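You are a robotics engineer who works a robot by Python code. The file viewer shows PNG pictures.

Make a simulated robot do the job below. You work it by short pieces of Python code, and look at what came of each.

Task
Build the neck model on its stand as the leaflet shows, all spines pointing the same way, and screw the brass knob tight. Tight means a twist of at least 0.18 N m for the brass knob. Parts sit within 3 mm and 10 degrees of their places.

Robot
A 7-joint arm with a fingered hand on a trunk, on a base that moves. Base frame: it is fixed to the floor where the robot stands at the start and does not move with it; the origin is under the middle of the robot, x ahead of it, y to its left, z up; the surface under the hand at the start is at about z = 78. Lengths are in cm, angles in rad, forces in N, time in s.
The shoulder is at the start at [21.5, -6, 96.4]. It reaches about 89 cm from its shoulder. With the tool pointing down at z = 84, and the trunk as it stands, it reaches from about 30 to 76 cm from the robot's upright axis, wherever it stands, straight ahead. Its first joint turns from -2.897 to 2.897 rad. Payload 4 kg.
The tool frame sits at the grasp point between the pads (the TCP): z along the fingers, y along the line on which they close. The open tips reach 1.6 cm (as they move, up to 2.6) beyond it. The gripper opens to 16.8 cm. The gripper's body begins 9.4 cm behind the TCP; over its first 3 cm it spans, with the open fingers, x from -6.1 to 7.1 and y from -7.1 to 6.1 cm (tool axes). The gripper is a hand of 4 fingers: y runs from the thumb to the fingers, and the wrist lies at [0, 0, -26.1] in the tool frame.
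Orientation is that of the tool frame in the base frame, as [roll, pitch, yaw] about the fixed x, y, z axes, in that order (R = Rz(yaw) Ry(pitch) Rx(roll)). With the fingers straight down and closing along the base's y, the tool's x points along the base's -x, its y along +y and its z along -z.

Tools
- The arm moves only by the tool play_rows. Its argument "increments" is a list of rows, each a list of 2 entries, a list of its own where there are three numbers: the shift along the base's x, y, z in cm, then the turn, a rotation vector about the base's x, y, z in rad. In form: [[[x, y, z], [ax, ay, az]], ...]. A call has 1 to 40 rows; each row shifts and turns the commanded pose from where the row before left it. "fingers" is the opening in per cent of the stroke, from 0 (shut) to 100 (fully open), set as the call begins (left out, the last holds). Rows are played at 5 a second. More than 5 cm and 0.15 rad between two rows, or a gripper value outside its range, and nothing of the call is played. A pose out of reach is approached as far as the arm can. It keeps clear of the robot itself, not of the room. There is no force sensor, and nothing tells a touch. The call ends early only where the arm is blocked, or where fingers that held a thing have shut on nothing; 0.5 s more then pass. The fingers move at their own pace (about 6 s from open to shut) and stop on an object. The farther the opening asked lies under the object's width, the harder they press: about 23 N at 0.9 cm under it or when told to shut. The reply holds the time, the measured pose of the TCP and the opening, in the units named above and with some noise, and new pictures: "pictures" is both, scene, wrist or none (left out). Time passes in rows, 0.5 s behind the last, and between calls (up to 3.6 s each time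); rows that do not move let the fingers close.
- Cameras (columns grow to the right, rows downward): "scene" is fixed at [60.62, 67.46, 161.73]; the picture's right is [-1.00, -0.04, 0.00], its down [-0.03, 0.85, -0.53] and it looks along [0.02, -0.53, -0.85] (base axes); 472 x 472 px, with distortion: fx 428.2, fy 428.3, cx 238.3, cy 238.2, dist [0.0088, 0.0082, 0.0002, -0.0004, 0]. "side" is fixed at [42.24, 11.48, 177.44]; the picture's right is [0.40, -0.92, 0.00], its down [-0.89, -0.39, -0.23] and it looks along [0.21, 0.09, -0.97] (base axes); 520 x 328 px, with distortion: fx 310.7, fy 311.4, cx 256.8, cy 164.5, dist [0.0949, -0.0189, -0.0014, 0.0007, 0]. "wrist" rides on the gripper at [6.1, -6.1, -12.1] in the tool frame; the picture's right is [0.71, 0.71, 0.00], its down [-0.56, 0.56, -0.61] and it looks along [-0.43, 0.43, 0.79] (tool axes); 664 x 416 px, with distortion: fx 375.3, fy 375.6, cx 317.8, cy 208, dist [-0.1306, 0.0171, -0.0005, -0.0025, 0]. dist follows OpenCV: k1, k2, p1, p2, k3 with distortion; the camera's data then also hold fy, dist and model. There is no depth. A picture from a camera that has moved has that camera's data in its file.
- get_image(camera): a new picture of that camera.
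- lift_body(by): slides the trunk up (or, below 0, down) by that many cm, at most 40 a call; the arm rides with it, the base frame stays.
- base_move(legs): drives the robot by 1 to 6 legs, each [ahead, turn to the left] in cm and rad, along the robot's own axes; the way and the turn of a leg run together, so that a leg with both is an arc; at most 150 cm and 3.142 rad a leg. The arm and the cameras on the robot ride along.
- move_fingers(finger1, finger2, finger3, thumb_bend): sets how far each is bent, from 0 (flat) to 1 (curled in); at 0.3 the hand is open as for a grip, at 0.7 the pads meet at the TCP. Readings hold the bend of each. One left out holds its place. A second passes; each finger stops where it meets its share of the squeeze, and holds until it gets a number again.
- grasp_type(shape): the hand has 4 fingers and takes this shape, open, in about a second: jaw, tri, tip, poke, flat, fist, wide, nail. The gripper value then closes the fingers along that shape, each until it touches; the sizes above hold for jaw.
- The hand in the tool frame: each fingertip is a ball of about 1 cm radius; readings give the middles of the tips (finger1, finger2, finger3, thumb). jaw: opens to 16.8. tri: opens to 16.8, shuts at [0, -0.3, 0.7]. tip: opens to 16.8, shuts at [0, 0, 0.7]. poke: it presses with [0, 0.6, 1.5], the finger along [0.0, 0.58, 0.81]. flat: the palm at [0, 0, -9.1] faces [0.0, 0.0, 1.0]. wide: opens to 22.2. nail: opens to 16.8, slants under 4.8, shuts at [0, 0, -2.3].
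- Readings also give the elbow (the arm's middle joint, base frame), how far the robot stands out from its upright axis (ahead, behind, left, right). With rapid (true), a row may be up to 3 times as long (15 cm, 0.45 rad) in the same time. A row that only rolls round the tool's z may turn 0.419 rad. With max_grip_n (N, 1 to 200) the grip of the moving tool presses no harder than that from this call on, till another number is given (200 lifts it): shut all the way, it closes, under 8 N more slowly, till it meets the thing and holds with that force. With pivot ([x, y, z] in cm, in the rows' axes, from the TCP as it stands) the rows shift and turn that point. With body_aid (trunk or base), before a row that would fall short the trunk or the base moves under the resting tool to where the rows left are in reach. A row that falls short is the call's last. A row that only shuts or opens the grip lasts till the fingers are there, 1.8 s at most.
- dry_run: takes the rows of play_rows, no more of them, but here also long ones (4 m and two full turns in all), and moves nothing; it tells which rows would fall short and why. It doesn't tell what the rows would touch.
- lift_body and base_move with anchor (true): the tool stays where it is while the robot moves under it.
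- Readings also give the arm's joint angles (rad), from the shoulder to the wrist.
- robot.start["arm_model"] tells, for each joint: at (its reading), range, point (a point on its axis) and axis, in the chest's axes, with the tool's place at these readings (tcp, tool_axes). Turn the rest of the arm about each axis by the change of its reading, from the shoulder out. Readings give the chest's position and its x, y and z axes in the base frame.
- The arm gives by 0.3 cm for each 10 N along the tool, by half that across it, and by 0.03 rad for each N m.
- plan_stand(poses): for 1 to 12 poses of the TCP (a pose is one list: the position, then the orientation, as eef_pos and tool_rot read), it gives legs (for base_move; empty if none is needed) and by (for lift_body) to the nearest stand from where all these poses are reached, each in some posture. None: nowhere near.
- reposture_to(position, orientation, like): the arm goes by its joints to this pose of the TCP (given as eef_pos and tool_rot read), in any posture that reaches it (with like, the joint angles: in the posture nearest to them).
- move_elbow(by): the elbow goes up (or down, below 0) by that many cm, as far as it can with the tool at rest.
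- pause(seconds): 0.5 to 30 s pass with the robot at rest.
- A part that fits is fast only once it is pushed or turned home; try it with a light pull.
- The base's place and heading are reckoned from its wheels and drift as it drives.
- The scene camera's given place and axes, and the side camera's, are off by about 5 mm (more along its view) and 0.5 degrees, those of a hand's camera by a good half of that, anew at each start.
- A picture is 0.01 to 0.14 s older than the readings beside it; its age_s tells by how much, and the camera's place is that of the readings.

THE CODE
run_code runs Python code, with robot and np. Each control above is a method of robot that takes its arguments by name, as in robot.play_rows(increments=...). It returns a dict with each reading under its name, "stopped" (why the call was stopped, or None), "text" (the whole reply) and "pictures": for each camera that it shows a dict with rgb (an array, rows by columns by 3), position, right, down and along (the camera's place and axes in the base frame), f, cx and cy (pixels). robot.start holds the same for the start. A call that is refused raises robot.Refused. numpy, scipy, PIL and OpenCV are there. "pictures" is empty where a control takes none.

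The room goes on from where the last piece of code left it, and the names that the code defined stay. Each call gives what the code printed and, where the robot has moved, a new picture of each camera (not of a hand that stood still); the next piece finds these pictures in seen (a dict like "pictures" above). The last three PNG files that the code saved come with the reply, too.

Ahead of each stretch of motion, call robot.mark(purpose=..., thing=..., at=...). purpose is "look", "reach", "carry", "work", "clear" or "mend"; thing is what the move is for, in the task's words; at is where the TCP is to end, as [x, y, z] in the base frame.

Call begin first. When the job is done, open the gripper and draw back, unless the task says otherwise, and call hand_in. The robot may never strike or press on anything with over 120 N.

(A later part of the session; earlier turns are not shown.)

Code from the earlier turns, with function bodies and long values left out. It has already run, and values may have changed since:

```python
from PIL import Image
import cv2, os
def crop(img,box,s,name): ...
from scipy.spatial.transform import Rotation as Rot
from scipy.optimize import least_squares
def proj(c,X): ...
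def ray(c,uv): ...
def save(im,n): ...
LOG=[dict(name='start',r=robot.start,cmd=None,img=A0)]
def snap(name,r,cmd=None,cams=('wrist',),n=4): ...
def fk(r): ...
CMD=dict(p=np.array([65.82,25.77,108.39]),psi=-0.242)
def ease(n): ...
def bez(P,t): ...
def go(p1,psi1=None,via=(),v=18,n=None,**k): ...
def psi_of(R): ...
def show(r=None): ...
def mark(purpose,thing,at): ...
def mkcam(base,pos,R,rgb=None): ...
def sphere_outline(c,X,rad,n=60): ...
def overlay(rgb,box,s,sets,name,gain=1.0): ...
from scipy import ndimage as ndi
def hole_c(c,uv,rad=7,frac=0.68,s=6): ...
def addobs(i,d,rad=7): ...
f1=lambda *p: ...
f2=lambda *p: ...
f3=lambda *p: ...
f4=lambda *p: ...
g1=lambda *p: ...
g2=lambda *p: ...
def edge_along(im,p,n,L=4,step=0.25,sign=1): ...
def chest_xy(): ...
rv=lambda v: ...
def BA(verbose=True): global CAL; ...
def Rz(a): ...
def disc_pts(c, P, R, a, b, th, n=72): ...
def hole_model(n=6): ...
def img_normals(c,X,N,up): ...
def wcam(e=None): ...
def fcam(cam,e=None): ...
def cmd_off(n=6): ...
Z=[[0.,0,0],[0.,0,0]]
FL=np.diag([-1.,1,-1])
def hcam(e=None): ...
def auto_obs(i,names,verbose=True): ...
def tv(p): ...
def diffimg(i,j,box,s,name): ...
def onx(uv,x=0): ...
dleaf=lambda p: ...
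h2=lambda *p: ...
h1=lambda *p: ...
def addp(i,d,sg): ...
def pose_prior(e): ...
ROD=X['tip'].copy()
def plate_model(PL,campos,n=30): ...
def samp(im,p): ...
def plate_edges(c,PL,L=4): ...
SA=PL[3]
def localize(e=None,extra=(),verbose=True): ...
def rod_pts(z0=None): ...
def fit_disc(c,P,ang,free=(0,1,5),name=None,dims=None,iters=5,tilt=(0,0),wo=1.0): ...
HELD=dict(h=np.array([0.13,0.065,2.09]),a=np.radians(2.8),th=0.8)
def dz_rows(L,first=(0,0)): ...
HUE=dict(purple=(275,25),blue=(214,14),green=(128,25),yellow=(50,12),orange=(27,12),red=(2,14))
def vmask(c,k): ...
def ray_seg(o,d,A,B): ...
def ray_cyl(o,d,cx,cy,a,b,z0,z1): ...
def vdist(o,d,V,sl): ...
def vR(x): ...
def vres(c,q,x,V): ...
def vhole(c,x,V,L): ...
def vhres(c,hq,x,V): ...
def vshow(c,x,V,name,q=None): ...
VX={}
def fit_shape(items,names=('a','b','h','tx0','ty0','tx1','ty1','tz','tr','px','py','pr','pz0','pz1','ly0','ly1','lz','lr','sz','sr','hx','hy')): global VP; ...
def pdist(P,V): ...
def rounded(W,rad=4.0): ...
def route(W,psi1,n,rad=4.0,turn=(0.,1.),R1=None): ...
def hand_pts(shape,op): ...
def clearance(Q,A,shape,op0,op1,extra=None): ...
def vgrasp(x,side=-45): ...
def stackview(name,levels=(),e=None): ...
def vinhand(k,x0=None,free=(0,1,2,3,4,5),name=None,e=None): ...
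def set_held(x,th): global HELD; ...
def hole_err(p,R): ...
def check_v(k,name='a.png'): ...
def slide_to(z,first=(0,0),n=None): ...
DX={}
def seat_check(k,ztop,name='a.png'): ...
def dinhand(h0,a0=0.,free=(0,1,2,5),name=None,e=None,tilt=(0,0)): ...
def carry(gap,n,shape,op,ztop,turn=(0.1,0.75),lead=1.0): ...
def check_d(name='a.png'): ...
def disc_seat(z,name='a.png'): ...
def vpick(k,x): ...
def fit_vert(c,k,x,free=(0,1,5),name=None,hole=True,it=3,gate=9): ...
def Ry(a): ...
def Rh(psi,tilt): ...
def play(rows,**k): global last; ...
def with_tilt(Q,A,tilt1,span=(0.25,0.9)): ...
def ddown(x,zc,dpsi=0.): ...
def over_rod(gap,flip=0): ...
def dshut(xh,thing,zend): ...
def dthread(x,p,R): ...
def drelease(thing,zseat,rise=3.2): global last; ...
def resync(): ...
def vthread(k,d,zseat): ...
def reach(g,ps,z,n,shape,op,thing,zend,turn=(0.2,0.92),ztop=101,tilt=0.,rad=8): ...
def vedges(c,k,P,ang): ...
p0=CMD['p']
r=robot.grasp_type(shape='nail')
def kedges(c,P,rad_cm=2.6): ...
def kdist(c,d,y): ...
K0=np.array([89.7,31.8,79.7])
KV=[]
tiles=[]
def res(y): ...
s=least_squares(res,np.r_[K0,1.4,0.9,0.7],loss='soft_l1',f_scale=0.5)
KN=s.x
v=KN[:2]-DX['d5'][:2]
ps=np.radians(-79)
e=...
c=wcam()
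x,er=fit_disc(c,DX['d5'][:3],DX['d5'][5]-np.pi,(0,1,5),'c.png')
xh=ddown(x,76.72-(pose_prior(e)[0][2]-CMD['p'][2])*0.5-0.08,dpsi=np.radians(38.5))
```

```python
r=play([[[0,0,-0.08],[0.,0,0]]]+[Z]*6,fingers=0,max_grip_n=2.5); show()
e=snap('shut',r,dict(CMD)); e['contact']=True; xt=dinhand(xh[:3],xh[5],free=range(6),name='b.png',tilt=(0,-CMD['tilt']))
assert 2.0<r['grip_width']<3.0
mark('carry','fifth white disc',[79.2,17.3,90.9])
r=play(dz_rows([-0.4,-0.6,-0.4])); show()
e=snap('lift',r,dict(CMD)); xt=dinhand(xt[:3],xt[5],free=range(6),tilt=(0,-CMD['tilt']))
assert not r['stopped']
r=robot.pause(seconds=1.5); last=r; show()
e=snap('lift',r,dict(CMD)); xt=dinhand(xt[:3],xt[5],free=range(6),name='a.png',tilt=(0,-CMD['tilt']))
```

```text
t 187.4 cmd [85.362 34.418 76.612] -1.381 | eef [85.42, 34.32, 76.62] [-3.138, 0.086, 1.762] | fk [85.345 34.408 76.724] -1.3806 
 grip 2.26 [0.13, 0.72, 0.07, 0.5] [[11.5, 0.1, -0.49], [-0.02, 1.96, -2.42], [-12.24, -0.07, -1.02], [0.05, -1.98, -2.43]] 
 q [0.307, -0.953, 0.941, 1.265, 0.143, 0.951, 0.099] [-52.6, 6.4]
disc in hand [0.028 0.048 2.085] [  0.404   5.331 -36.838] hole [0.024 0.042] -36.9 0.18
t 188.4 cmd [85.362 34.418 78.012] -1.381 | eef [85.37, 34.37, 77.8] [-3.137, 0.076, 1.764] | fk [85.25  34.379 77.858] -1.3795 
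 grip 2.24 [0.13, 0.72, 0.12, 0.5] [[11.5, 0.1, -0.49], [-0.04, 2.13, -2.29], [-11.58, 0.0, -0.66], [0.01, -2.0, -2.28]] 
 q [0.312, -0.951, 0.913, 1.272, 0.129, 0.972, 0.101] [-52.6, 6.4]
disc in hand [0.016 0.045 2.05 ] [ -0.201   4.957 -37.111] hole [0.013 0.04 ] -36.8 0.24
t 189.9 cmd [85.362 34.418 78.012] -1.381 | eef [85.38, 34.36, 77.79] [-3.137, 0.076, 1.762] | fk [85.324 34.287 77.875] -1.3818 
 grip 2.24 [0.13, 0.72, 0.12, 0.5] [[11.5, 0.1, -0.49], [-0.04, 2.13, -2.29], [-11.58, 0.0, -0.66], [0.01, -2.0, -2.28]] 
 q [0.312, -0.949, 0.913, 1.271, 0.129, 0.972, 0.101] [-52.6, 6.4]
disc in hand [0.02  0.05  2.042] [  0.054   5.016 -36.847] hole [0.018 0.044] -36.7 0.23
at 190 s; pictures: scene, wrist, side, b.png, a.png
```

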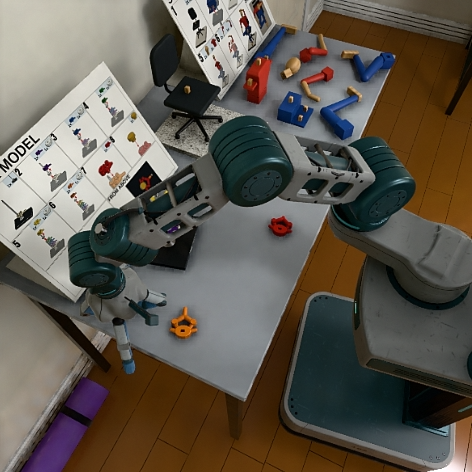

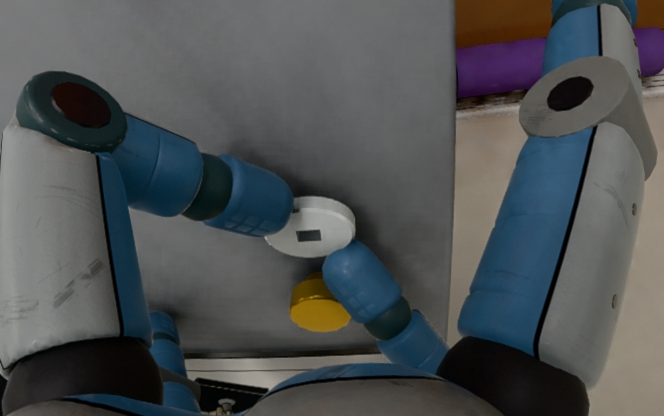

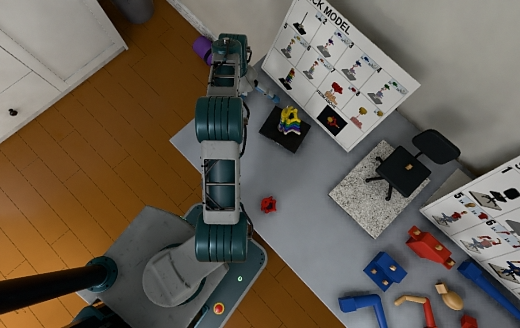

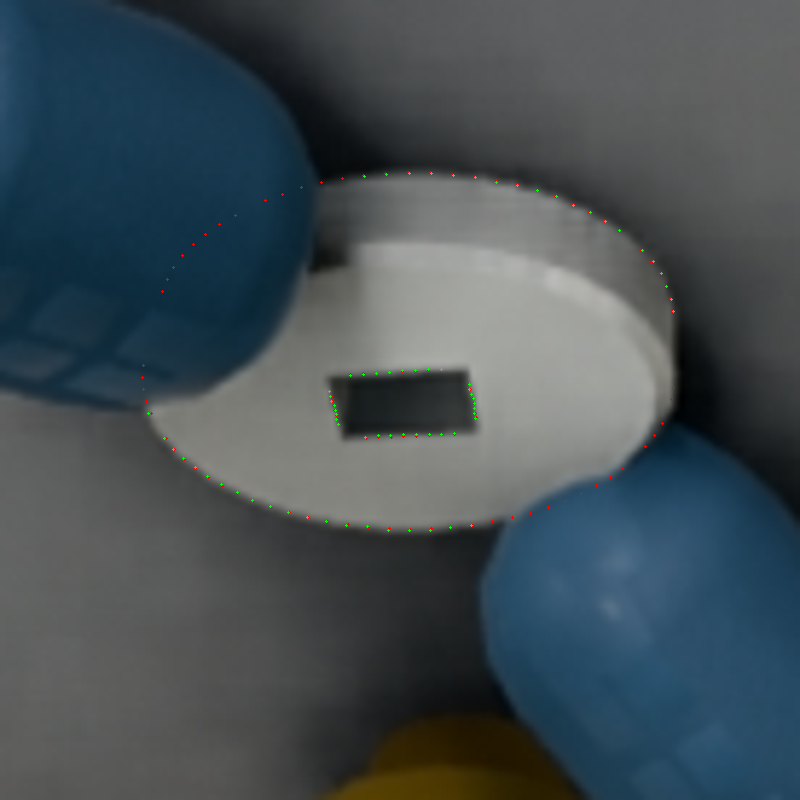

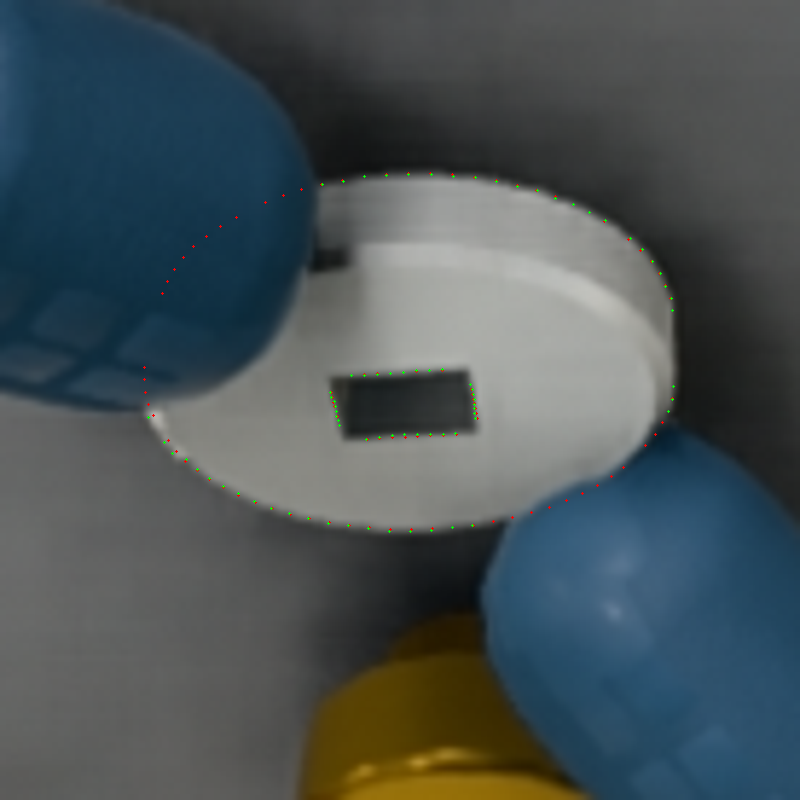

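```python
set_held(xt,0.8); OFF=np.array([-0.05,0.0,-0.18]); DPSI=0.0
t,ps=over_rod(1.0,flip=-np.pi); p0=CMD['p']; print(t,np.degrees(ps))
rows,Q,A=route([p0+[0,0,5],[82,34.7,101.2],[t[0],t[1],101.2],t],ps,19,rad=7,turn=(0.2,0.85)); cl=clearance(Q,A,'nail',2.3,2.3); print(cl,clearance(Q[:10],A[:10],'nail',2.3,2.3),Q[:6],np.degrees(A[:6])); assert min(cl)>0.8
tx=robot.dry_run(increments=rows)['text']; assert tx.startswith('every row'),tx
r=play(rows); show(); assert not r['stopped']
def hole_err(p,R):
    bot=p+R@FL@(HELD['h']-HELD['R']@[0,0,HELD['th']])
    return bot-ROD, (psi_of(R)+HELD['a']-SA+np.pi/2)%np.pi-np.pi/2
d,da,x,p,R=check_d()
```

```text
[79.119 17.348 96.755] -151.29222000079653
[1.45 2.74] [3.49 2.74] [[85.362 34.418 78.012]
 [85.362 34.418 78.396]
 [85.362 34.418 79.518]
 [85.337 34.42  81.294]
 [85.113 34.439 83.579]
 [84.733 34.471 86.195]] [-79.123 -79.123 -79.123 -79.123 -79.731 -83.464]
t 194.0 cmd [79.119 17.348 96.755] -2.6405 | eef [79.07, 17.35, 96.67] [-3.135, 0.076, 0.506] | fk [79.002 17.466 96.607] -2.6341 
 grip 2.23 [0.14, 0.72, 0.14, 0.5] [[11.27, 0.1, -0.5], [0.04, 2.1, -2.36], [-11.41, 0.04, -0.55], [0.01, -2.0, -2.28]] 
 q [0.805, -1.278, 0.726, 0.934, 0.806, 1.552, 0.49] [-52.6, 6.4]
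loc n 27 d [ 0.055 -0.082 -0.008] [-0.163 -0.147 -0.099] rms 0.31 sd [0.021 0.035 0.046]
disc in hand [-0.003  0.012  2.085] [  0.283   4.252 -38.169] hole [-0.007  0.009] -36.9 0.23
tcp [79.156 17.341 96.625] err [ 0.094 -0.013  1.049] 0.3047634365002513 off [ 0.037 -0.007 -0.13 ]
at 194 s; pictures: scene, wrist, side, b.png, a.png
```

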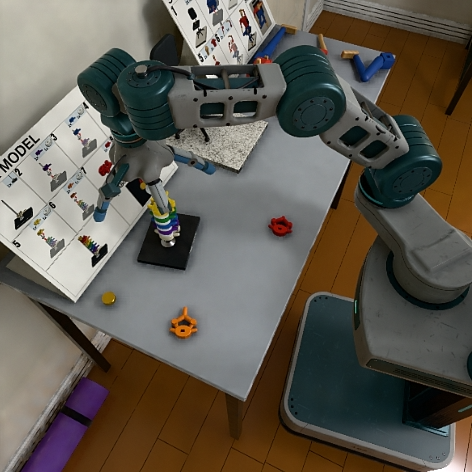

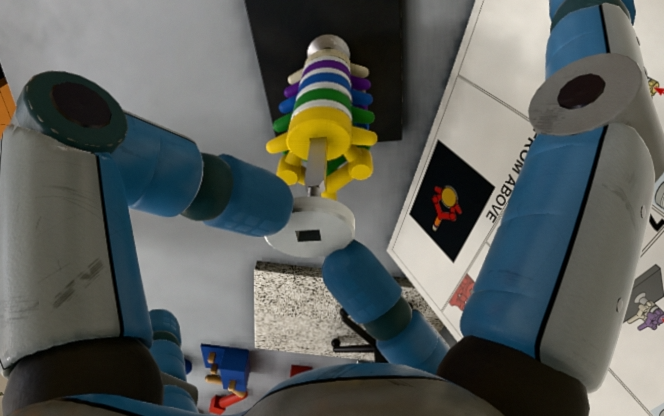

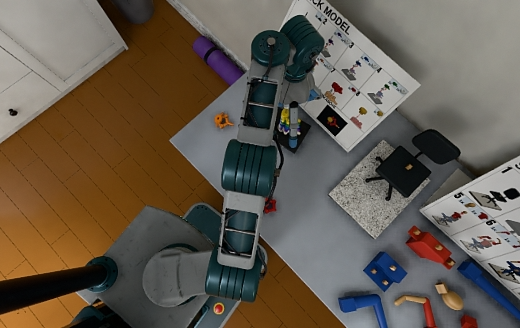

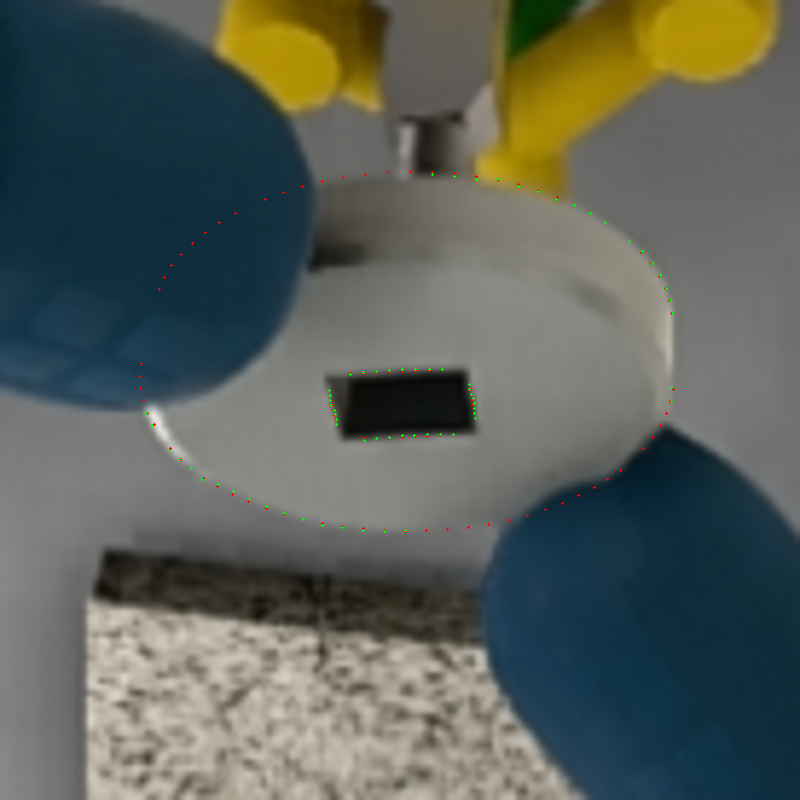

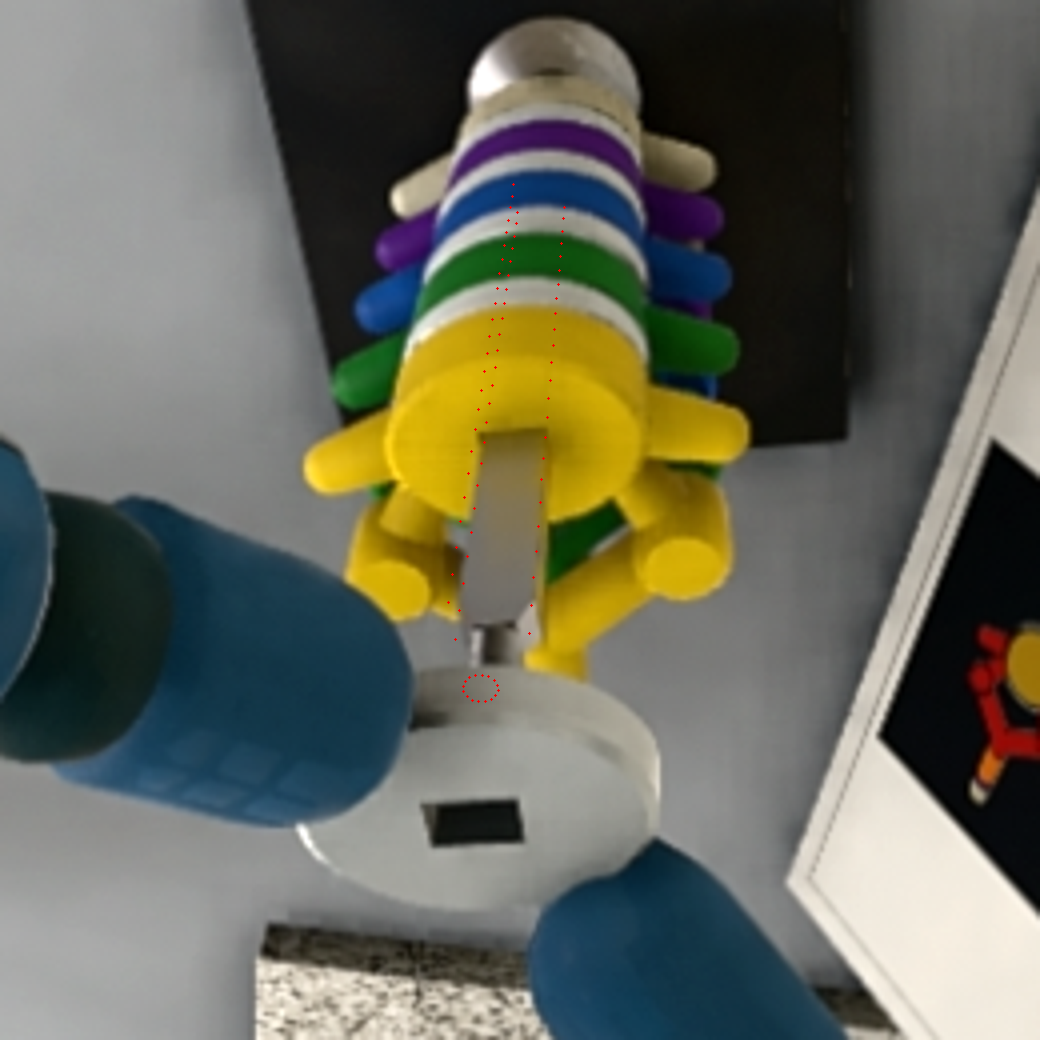

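```python
import inspect
d,da,x,p,R=check_d()
c,p,R=localize()
overlay(c['rgb'],(255,130,385,300),7,[proj(c,rod_pts())],'c.png',1.1)
```

```text
loc n 27 d [ 0.053 -0.084 -0.008] [-0.158 -0.147 -0.061] rms 0.33 sd [0.022 0.035 0.046]
disc in hand [-0.004  0.011  2.087] [  0.276   4.33  -38.091] hole [-0.008  0.008] -36.9 0.23
tcp [79.154 17.339 96.624] err [ 0.092 -0.014  1.049] 0.3069031223703395 off [ 0.035 -0.009 -0.131]
loc n 27 d [ 0.053 -0.084 -0.008] [-0.158 -0.147 -0.061] rms 0.33 sd [0.022 0.035 0.046]
at 194 s; pictures: b.png, a.png, c.png
```

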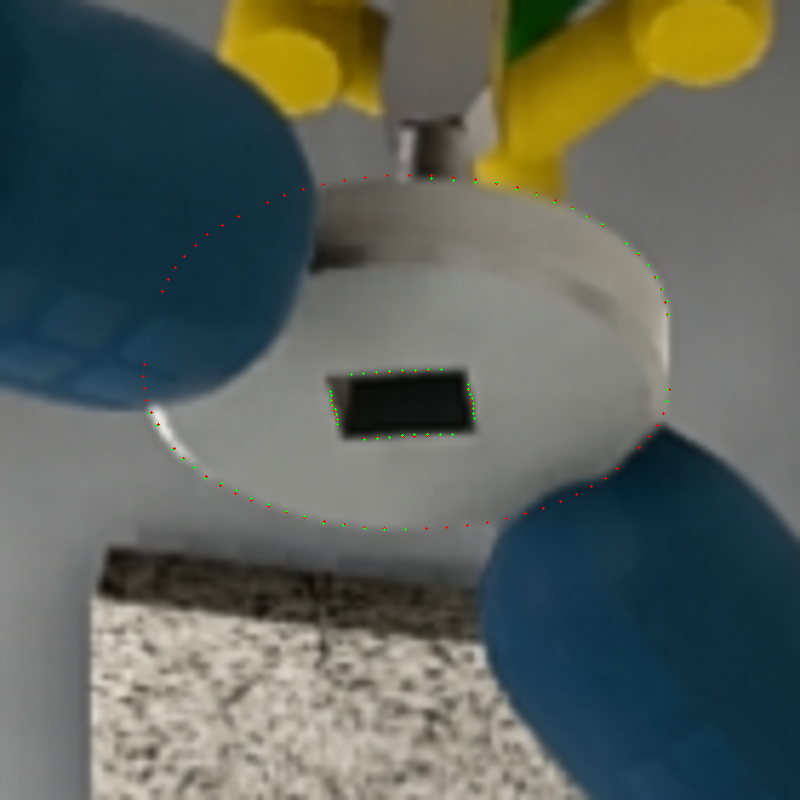

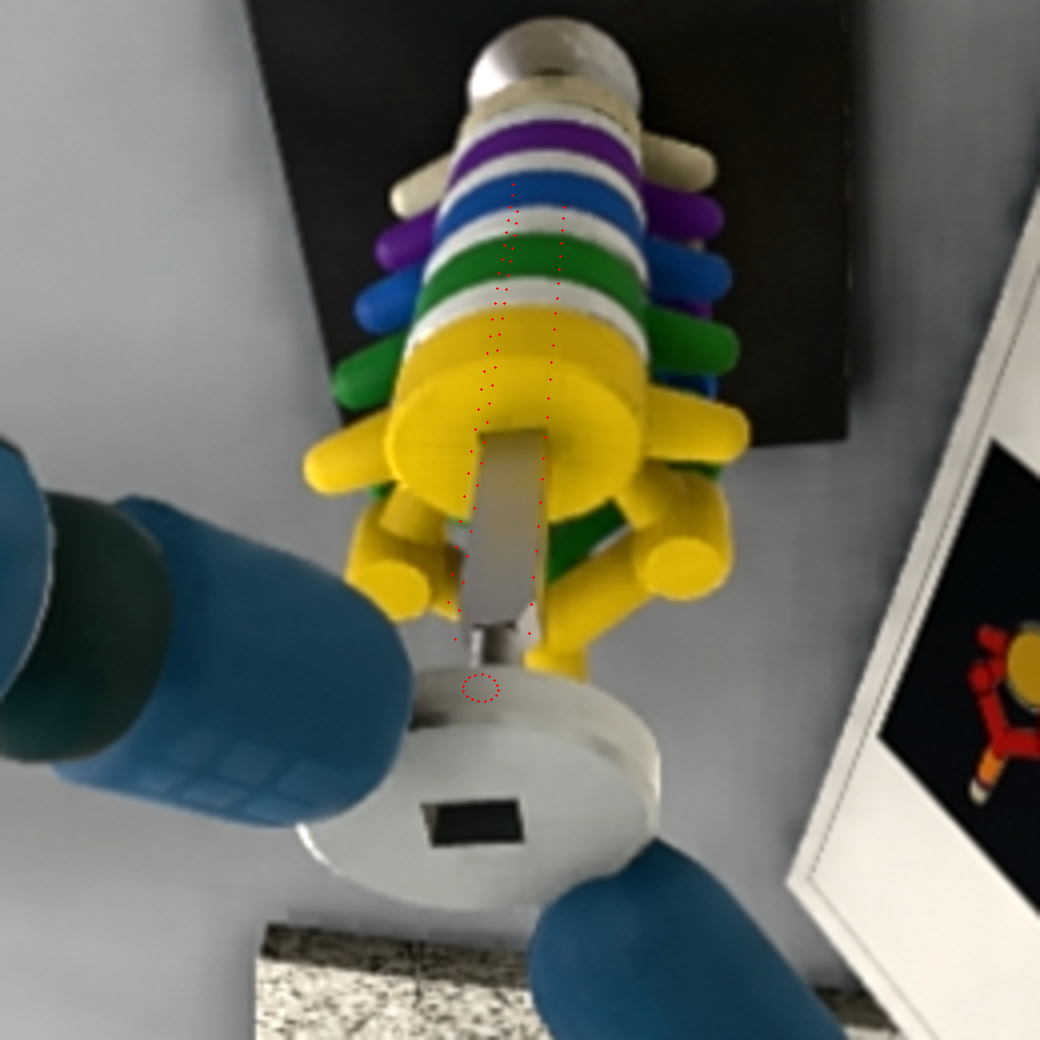

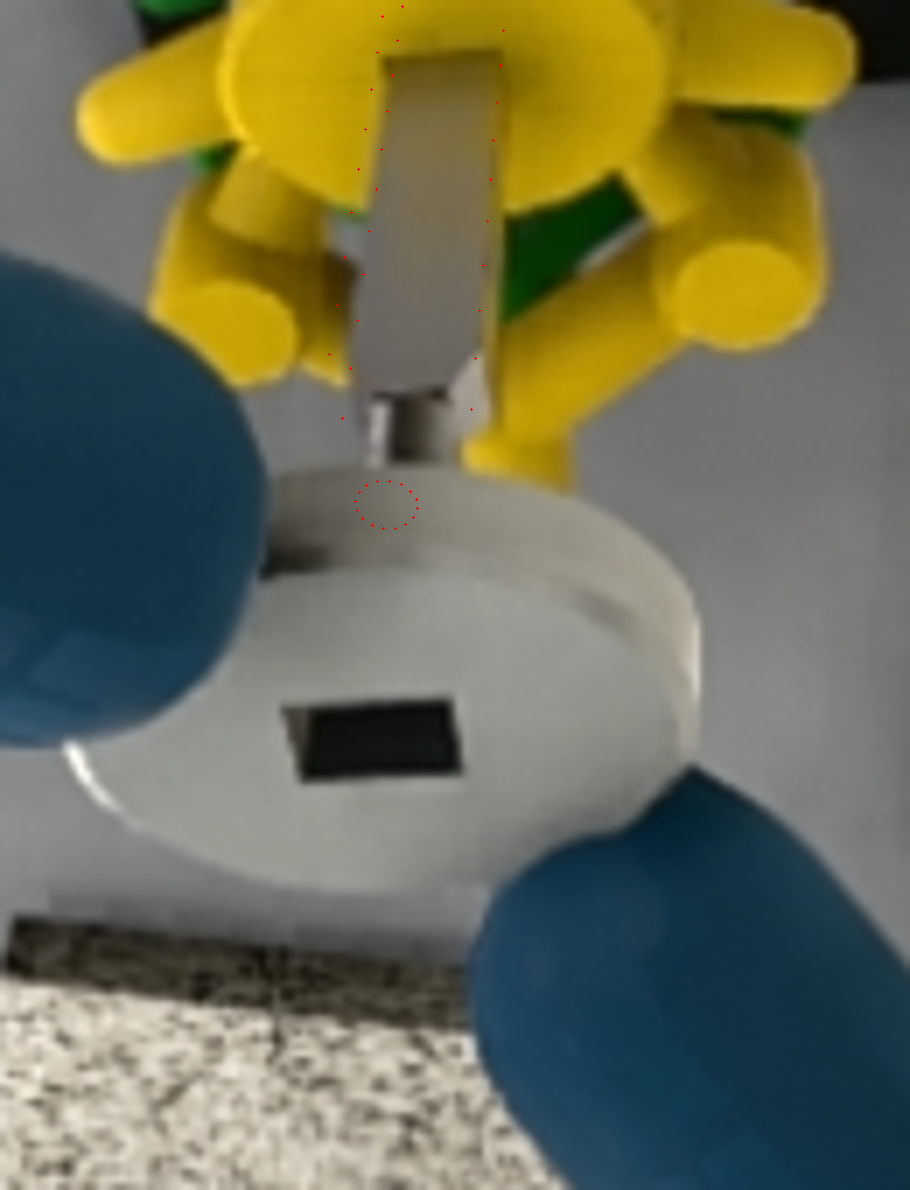

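```python
print([(i,e['name']) for i,e in enumerate(LOG)][-16:])
ir=max(i for i,e in enumerate(LOG) if e['name']=='rel')
c0,p0_,R0_=localize(LOG[ir])
x0=np.r_[ROD[:2],92.05,0,0,SA,VX['yellow'][6]]
xa,er,n=fit_vert(c0,'yellow',x0,(0,1,5),'a.png',hole=False); print(xa[:3]-ROD,np.degrees(xa[5]-SA),er,n)
c,p,R=localize()
xb,er,n=fit_vert(c,'yellow',x0,(0,1,5),'b.png',hole=False); print(xb[:3]-ROD,np.degrees(xb[5]-SA),er,n)
for cc in (c0,c):
    xb,er,n=fit_vert(cc,'yellow',x0,(0,1,2,5),None,hole=False); print(xb[:3]-ROD,xb[2],np.degrees(xb[5]-SA),er,n, cc['position'])
overlay(c0['rgb'],(200,60,440,330),4,[proj(c0,rod_pts())],'c.png',1.1)
```

```text
[(71, 'd'), (72, 'rel'), (73, 'hover'), (74, 'p2'), (75, 'p3'), (76, 'v'), (77, 'v'), (78, 'v'), (79, 'rel'), (80, 'hover'), (81, 'down'), (82, 'shut'), (83, 'lift'), (84, 'lift'), (85, 'd'), (86, 'd')]
loc n 66 d [ 0.025 -0.009 -0.102] [-0.005 -0.054  0.013] rms 0.24 sd [0.023 0.011 0.016]
[ 0.012 -0.01  -4.763] -0.7906734673813709 0.3663953523830472 294
loc n 27 d [ 0.053 -0.084 -0.008] [-0.158 -0.147 -0.061] rms 0.33 sd [0.022 0.035 0.046]
[ 0.037 -0.109 -4.763] -0.3634710486379567 0.6418535988099328 264
[ 0.049 -0.012 -4.801] 92.012148509389 -0.9349885993736525 0.3008913338769109 294 [ 70.445  17.676 104.364]
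[ 0.031 -0.152 -4.836] 91.97741339814809 -0.4813162605814667 0.5891055973393985 264 [ 82.686  25.97  107.953]
at 194 s; pictures: a.png, b.png, c.png
```

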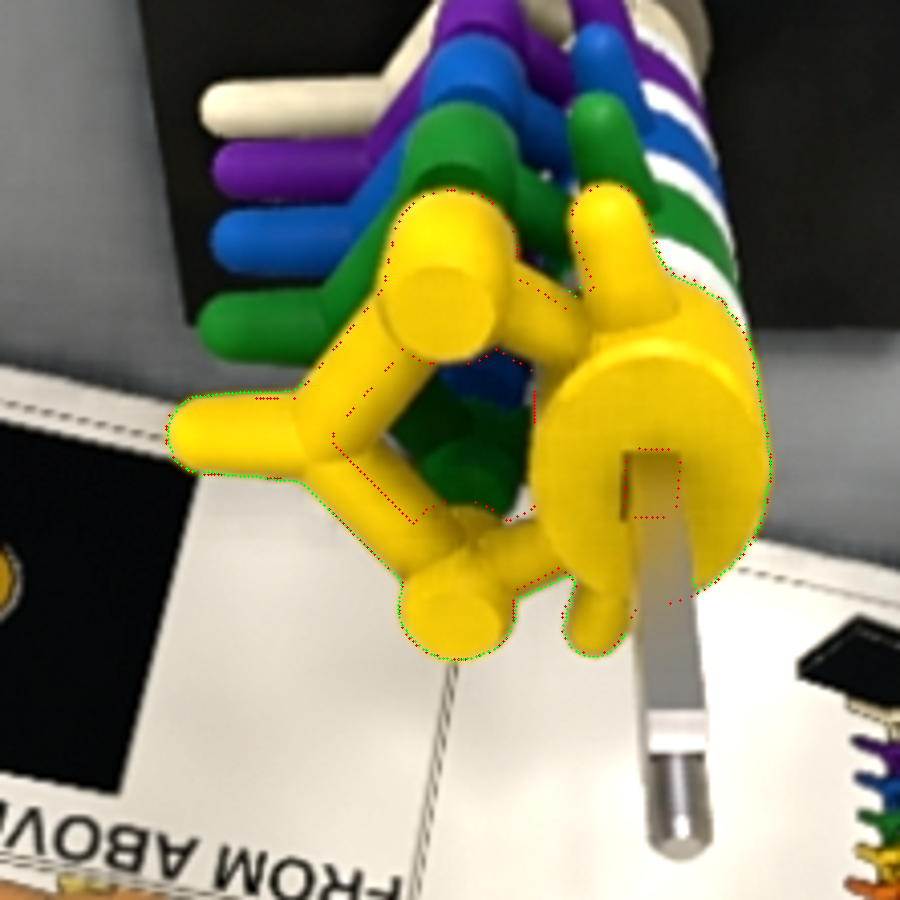

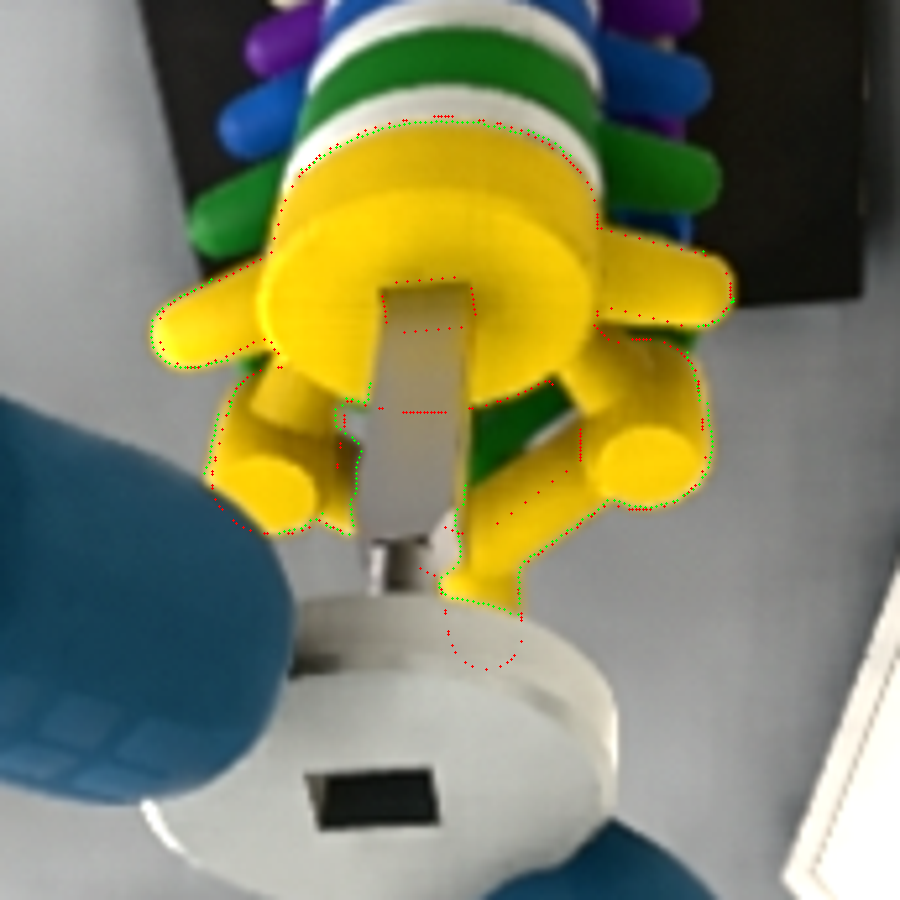

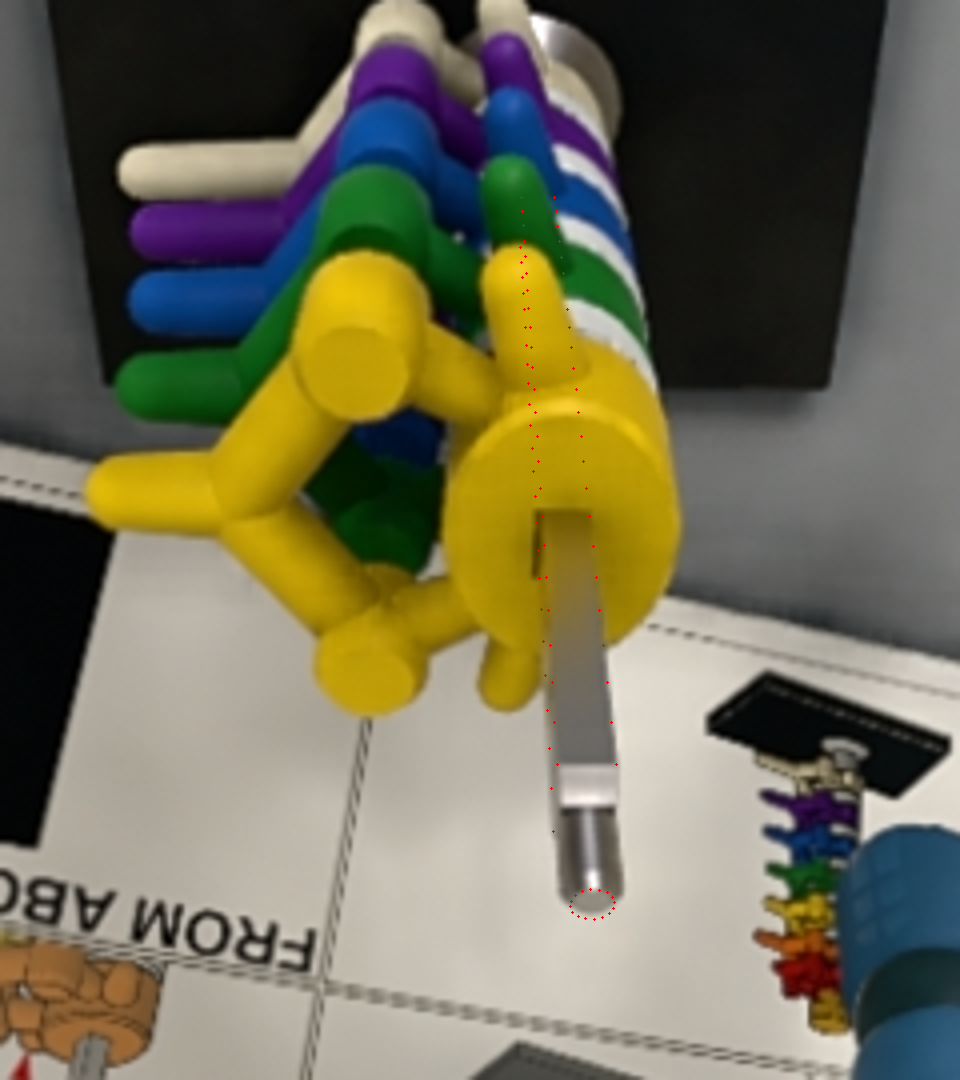

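```python
mark('carry','fifth white disc',[79.12,17.3,91.0])
c,p,R=localize()
d=dthread(x,p+[-0.09,0.07,-0.05],R)
xx=dinhand(HELD['h'],HELD['a'],free=range(6),name='b.png',tilt=Rot.from_matrix(HELD['R']).as_rotvec()[:2])
```

```text
loc n 27 d [ 0.053 -0.084 -0.008] [-0.158 -0.147 -0.061] rms 0.33 sd [0.022 0.035 0.046]
[0.001 0.095 1.041]
STOPPED stopped in row 5: the held thing left the tool; the commanded pose is now the measured one time: 195.7
eef_pos: [79.04, 17.08, 94.55]
tool_rot: [-3.135, 0.076, 0.506]
grip_width: 0.75
shape: nail
bend: [0.04, 0.76, 0.05, 0.56]
fingertips: [[12.41, -0.02, -1.36], [-0.01, 1.22, -2.42], [-12.44, 0.03, -1.2], [-0.04, -1.33, -2.36]]
joint angles: [0.911, -1.391, 0.827, 0.829, 0.826, 1.553, 0.48]
elbow: [53.67, 17.12, 119.19]
joints allow a turn about the tool's z of: [3.142, -4.014]
trunk travel left (down, up): [-52.5, 6.5]
robot x, y, heading: [19.93, 28.47, -0.24]
stands out: [70.7, 26.2, 26.7, 26.7]
chest position: [20.07, 28.58, 104.13]
chest axes: [[0.9712, -0.2385, 0.0], [0.2385, 0.9712, 0.0], [0.0, 0.0, 1.0]]
stopped in row 5: the held thing left the tool; the commanded pose is now the measured one
t 195.7 cmd [79.118 17.272 94.613] -2.6405 | eef [79.04, 17.08, 94.55] [-3.135, 0.076, 0.506] | fk [78.977 17.276 94.603] -2.6372 
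 grip 0.75 [0.04, 0.76, 0.05, 0.56] [[12.41, -0.02, -1.36], [-0.01, 1.22, -2.42], [-12.44, 0.03, -1.2], [-0.04, -1.33, -2.36]] 
 q [0.911, -1.391, 0.827, 0.829, 0.826, 1.553, 0.48] [-52.5, 6.5]
loc n 29 d [ 0.064 -0.01  -0.036] [ 0.039 -0.14   0.19 ] rms 0.37 sd [0.022 0.034 0.048]
[-0.001 -0.134 -1.012]
Traceback (most recent call last):
  File "code86", line 4, in <module>
    xx=dinhand(HELD['h'],HELD['a'],free=range(6),name='b.png',tilt=Rot.from_matrix(HELD['R']).as_rotvec()[:2])
  File "code49", line 6, in dinhand
    x,er=fit_disc(hcam(e),h0,a0,free,name,tilt=tilt); x2,_=fit_disc(hcam(e),x[:3],x[5],(0,1,5),wo=0,tilt=x[3:5]); print('disc in hand',x[:3],np.degrees(x[3:6]),'hole',x2[:2],np.degrees(x2[5]).round(1),er.round(2)); return x
         ~~~~~~~~^^^^^^^^^^^^^^^^^^^^^^^^^^^^^^^^^^^
  File "code34", line 26, in fit_disc
    overlay(c['rgb'],(int(m[0]-h),int(m[1]-h),int(m[0]+h),int(m[1]+h)),400/h,[np.vstack([proj(c,E),proj(c,Hh)]),np.vstack([q[ok],q2[ok2]])],name)
    ~~~~~~~^^^^^^^^^^^^^^^^^^^^^^^^^^^^^^^^^^^^^^^^^^^^^^^^^^^^^^^^^^^^^^^^^^^^^^^^^^^^^^^^^^^^^^^^^^^^^^^^^^^^^^^^^^^^^^^^^^^^^^^^^^^^^^^^^^^^^^
  File "code10", line 11, in overlay
    im=Image.fromarray(np.clip(rgb.astype(float)*gain,0,255).astype(np.uint8)).crop(box); im=im.resize((int(im.width*s),int(im.height*s)),Image.BICUBIC); d=ImageDraw.Draw(im)
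PIL.Image.DecompressionBombError: Image size (11736699112539704689 pixels) exceeds limit of 178956970 pixels, could be decompression bomb DOS attack.
at 196 s; pictures: scene, wrist, side, a.png
```

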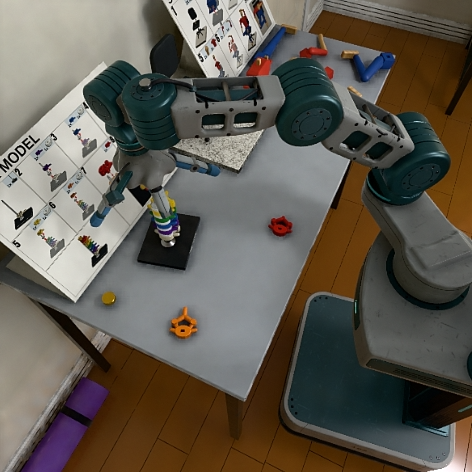

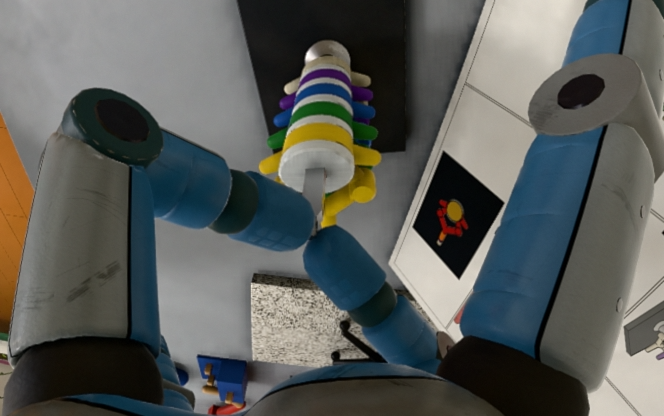

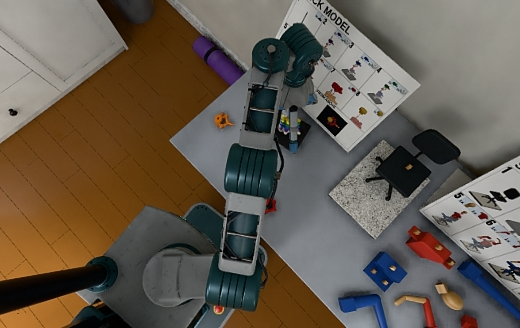

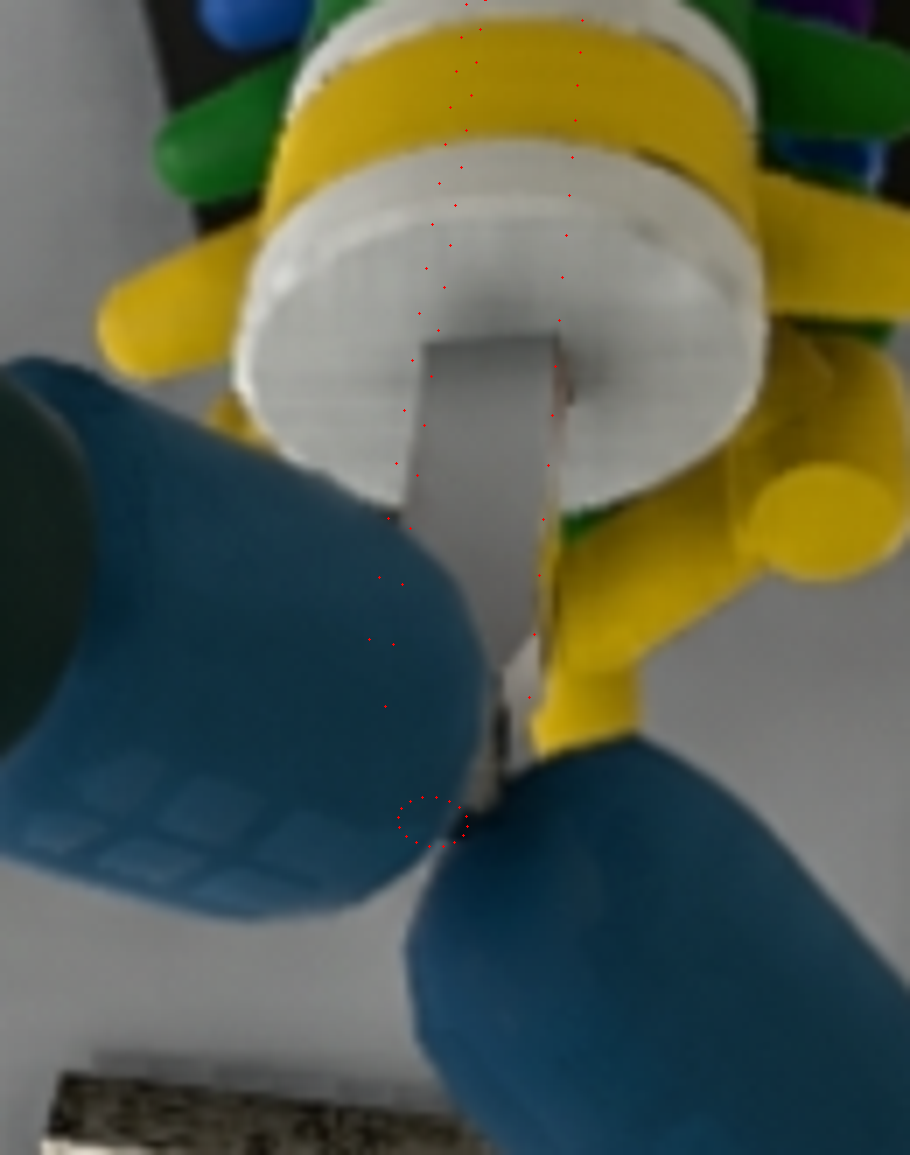

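```python
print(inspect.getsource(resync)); resync(); print(CMD)
drelease('fifth white disc',92.8,3.5); show()
```

```text
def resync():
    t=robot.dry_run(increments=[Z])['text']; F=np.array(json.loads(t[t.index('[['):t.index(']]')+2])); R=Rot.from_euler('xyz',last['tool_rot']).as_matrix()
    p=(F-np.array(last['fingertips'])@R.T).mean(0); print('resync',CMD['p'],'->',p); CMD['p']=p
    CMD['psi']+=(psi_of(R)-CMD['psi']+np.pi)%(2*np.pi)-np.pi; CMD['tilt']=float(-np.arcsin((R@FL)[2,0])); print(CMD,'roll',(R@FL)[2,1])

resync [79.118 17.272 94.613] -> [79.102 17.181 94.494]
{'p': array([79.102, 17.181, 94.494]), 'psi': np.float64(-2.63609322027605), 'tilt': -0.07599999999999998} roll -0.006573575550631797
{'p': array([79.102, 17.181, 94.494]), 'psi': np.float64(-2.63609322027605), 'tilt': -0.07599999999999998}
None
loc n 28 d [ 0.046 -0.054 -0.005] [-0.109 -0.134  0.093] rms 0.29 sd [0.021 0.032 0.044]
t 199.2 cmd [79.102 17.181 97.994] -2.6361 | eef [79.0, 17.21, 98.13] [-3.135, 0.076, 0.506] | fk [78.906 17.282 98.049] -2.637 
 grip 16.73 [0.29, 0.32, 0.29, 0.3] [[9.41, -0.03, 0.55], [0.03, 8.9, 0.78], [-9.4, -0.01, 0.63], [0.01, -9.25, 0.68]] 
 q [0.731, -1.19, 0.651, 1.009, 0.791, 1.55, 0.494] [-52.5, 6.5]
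at 199 s; pictures: scene, wrist, side, a.png
```

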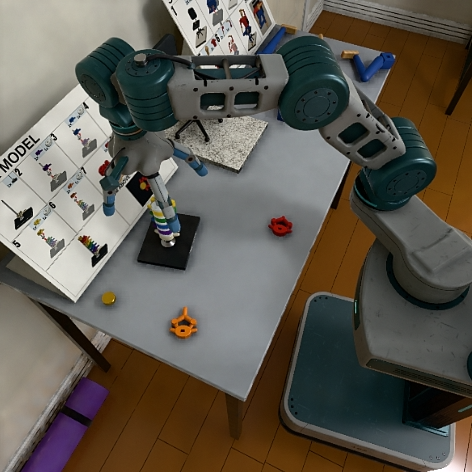

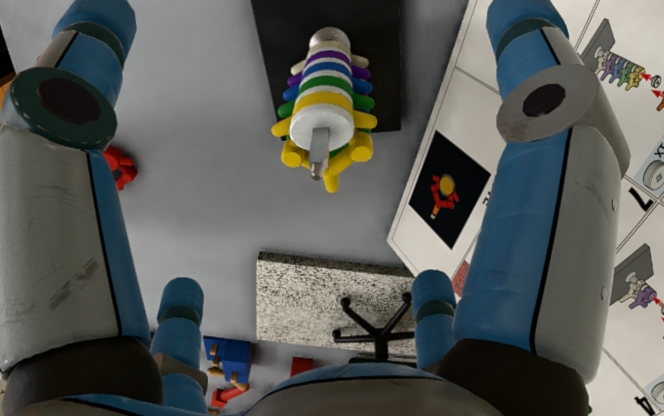

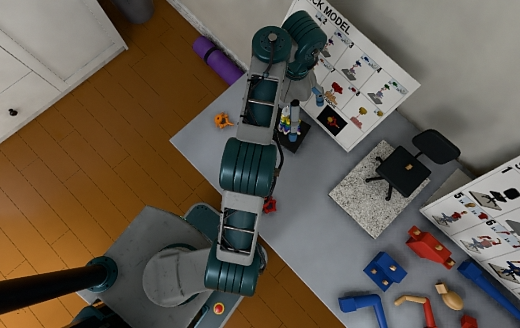

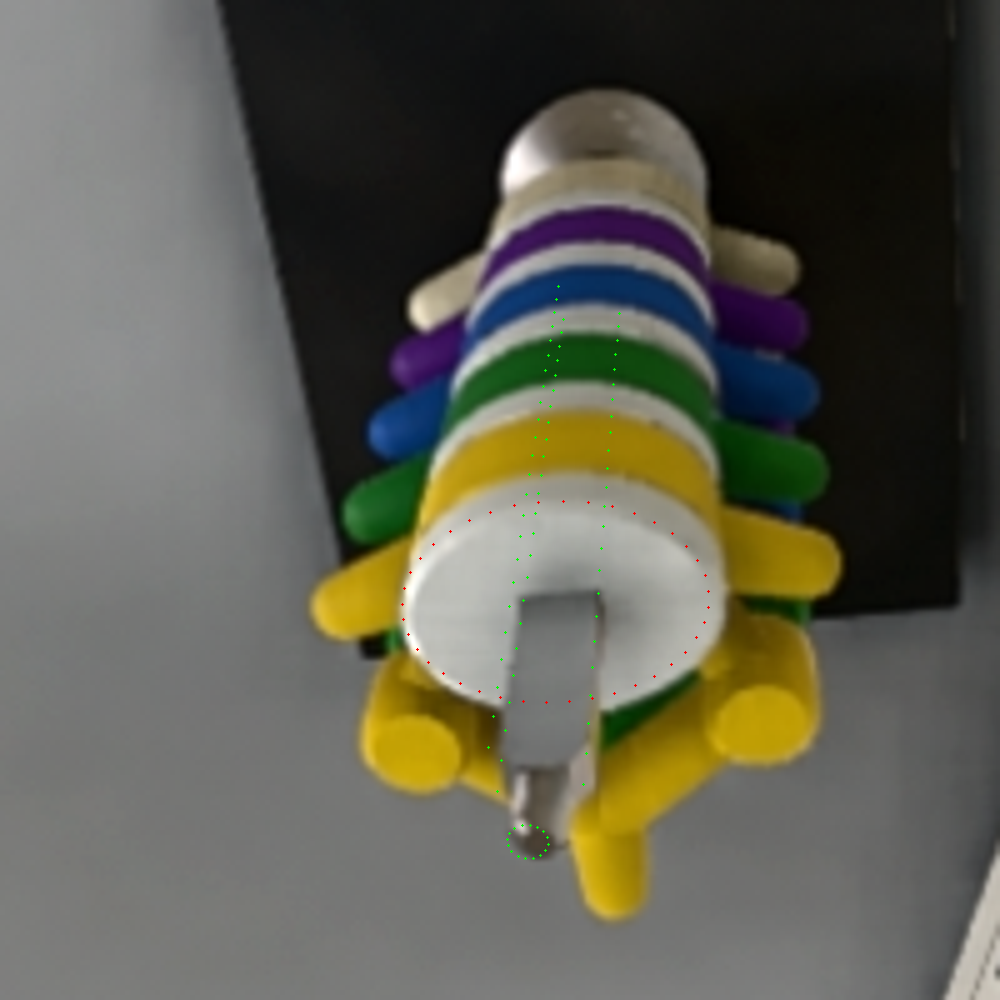

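```python
k='orange'; print(VX[k]); g,ps=vgrasp(VX[k]); print(g,ps)
e=reach(g,ps,83.0,22,'jaw',35,'orange vertebra',79.85,turn=(0.08,0.92),rad=6)
c=wcam(); x,er,n=fit_vert(c,k,VX[k],(0,1,5),'a.png'); print(x,np.degrees(x[5]),er,n); p,R=pose_prior(e); print(p,(R@FL)[2])
```

```text
[73.414 38.209 79.46   0.     0.     0.035  5.049]
[73.459 36.93  79.46 ] -0.7504536002531168
clear [ 3.56 10.35]
t 204.0 cmd [73.459 36.93  83.   ] -0.7505 | eef [73.3, 36.9, 83.0] [-3.129, -0.004, 2.395] | fk [73.301 36.91  83.059] -0.7472 
 grip 5.86 [0.56, 0.56, 0.56, 0.56] [[3.89, 0.01, 0.63], [-0.03, 3.86, 0.7], [-3.86, 0.02, 0.7], [-0.03, -3.85, 0.62]] 
 q [0.84, -1.634, 0.749, 1.367, 0.002, 1.038, -0.272] [-52.5, 6.5]
[73.395 38.288 79.46   0.     0.     0.04   5.049] 2.276910895962973 0.31531111159338227 323
[73.365 36.915 83.027] [-0.003 -0.012  1.   ]
at 204 s; pictures: scene, wrist, side, a.png
```

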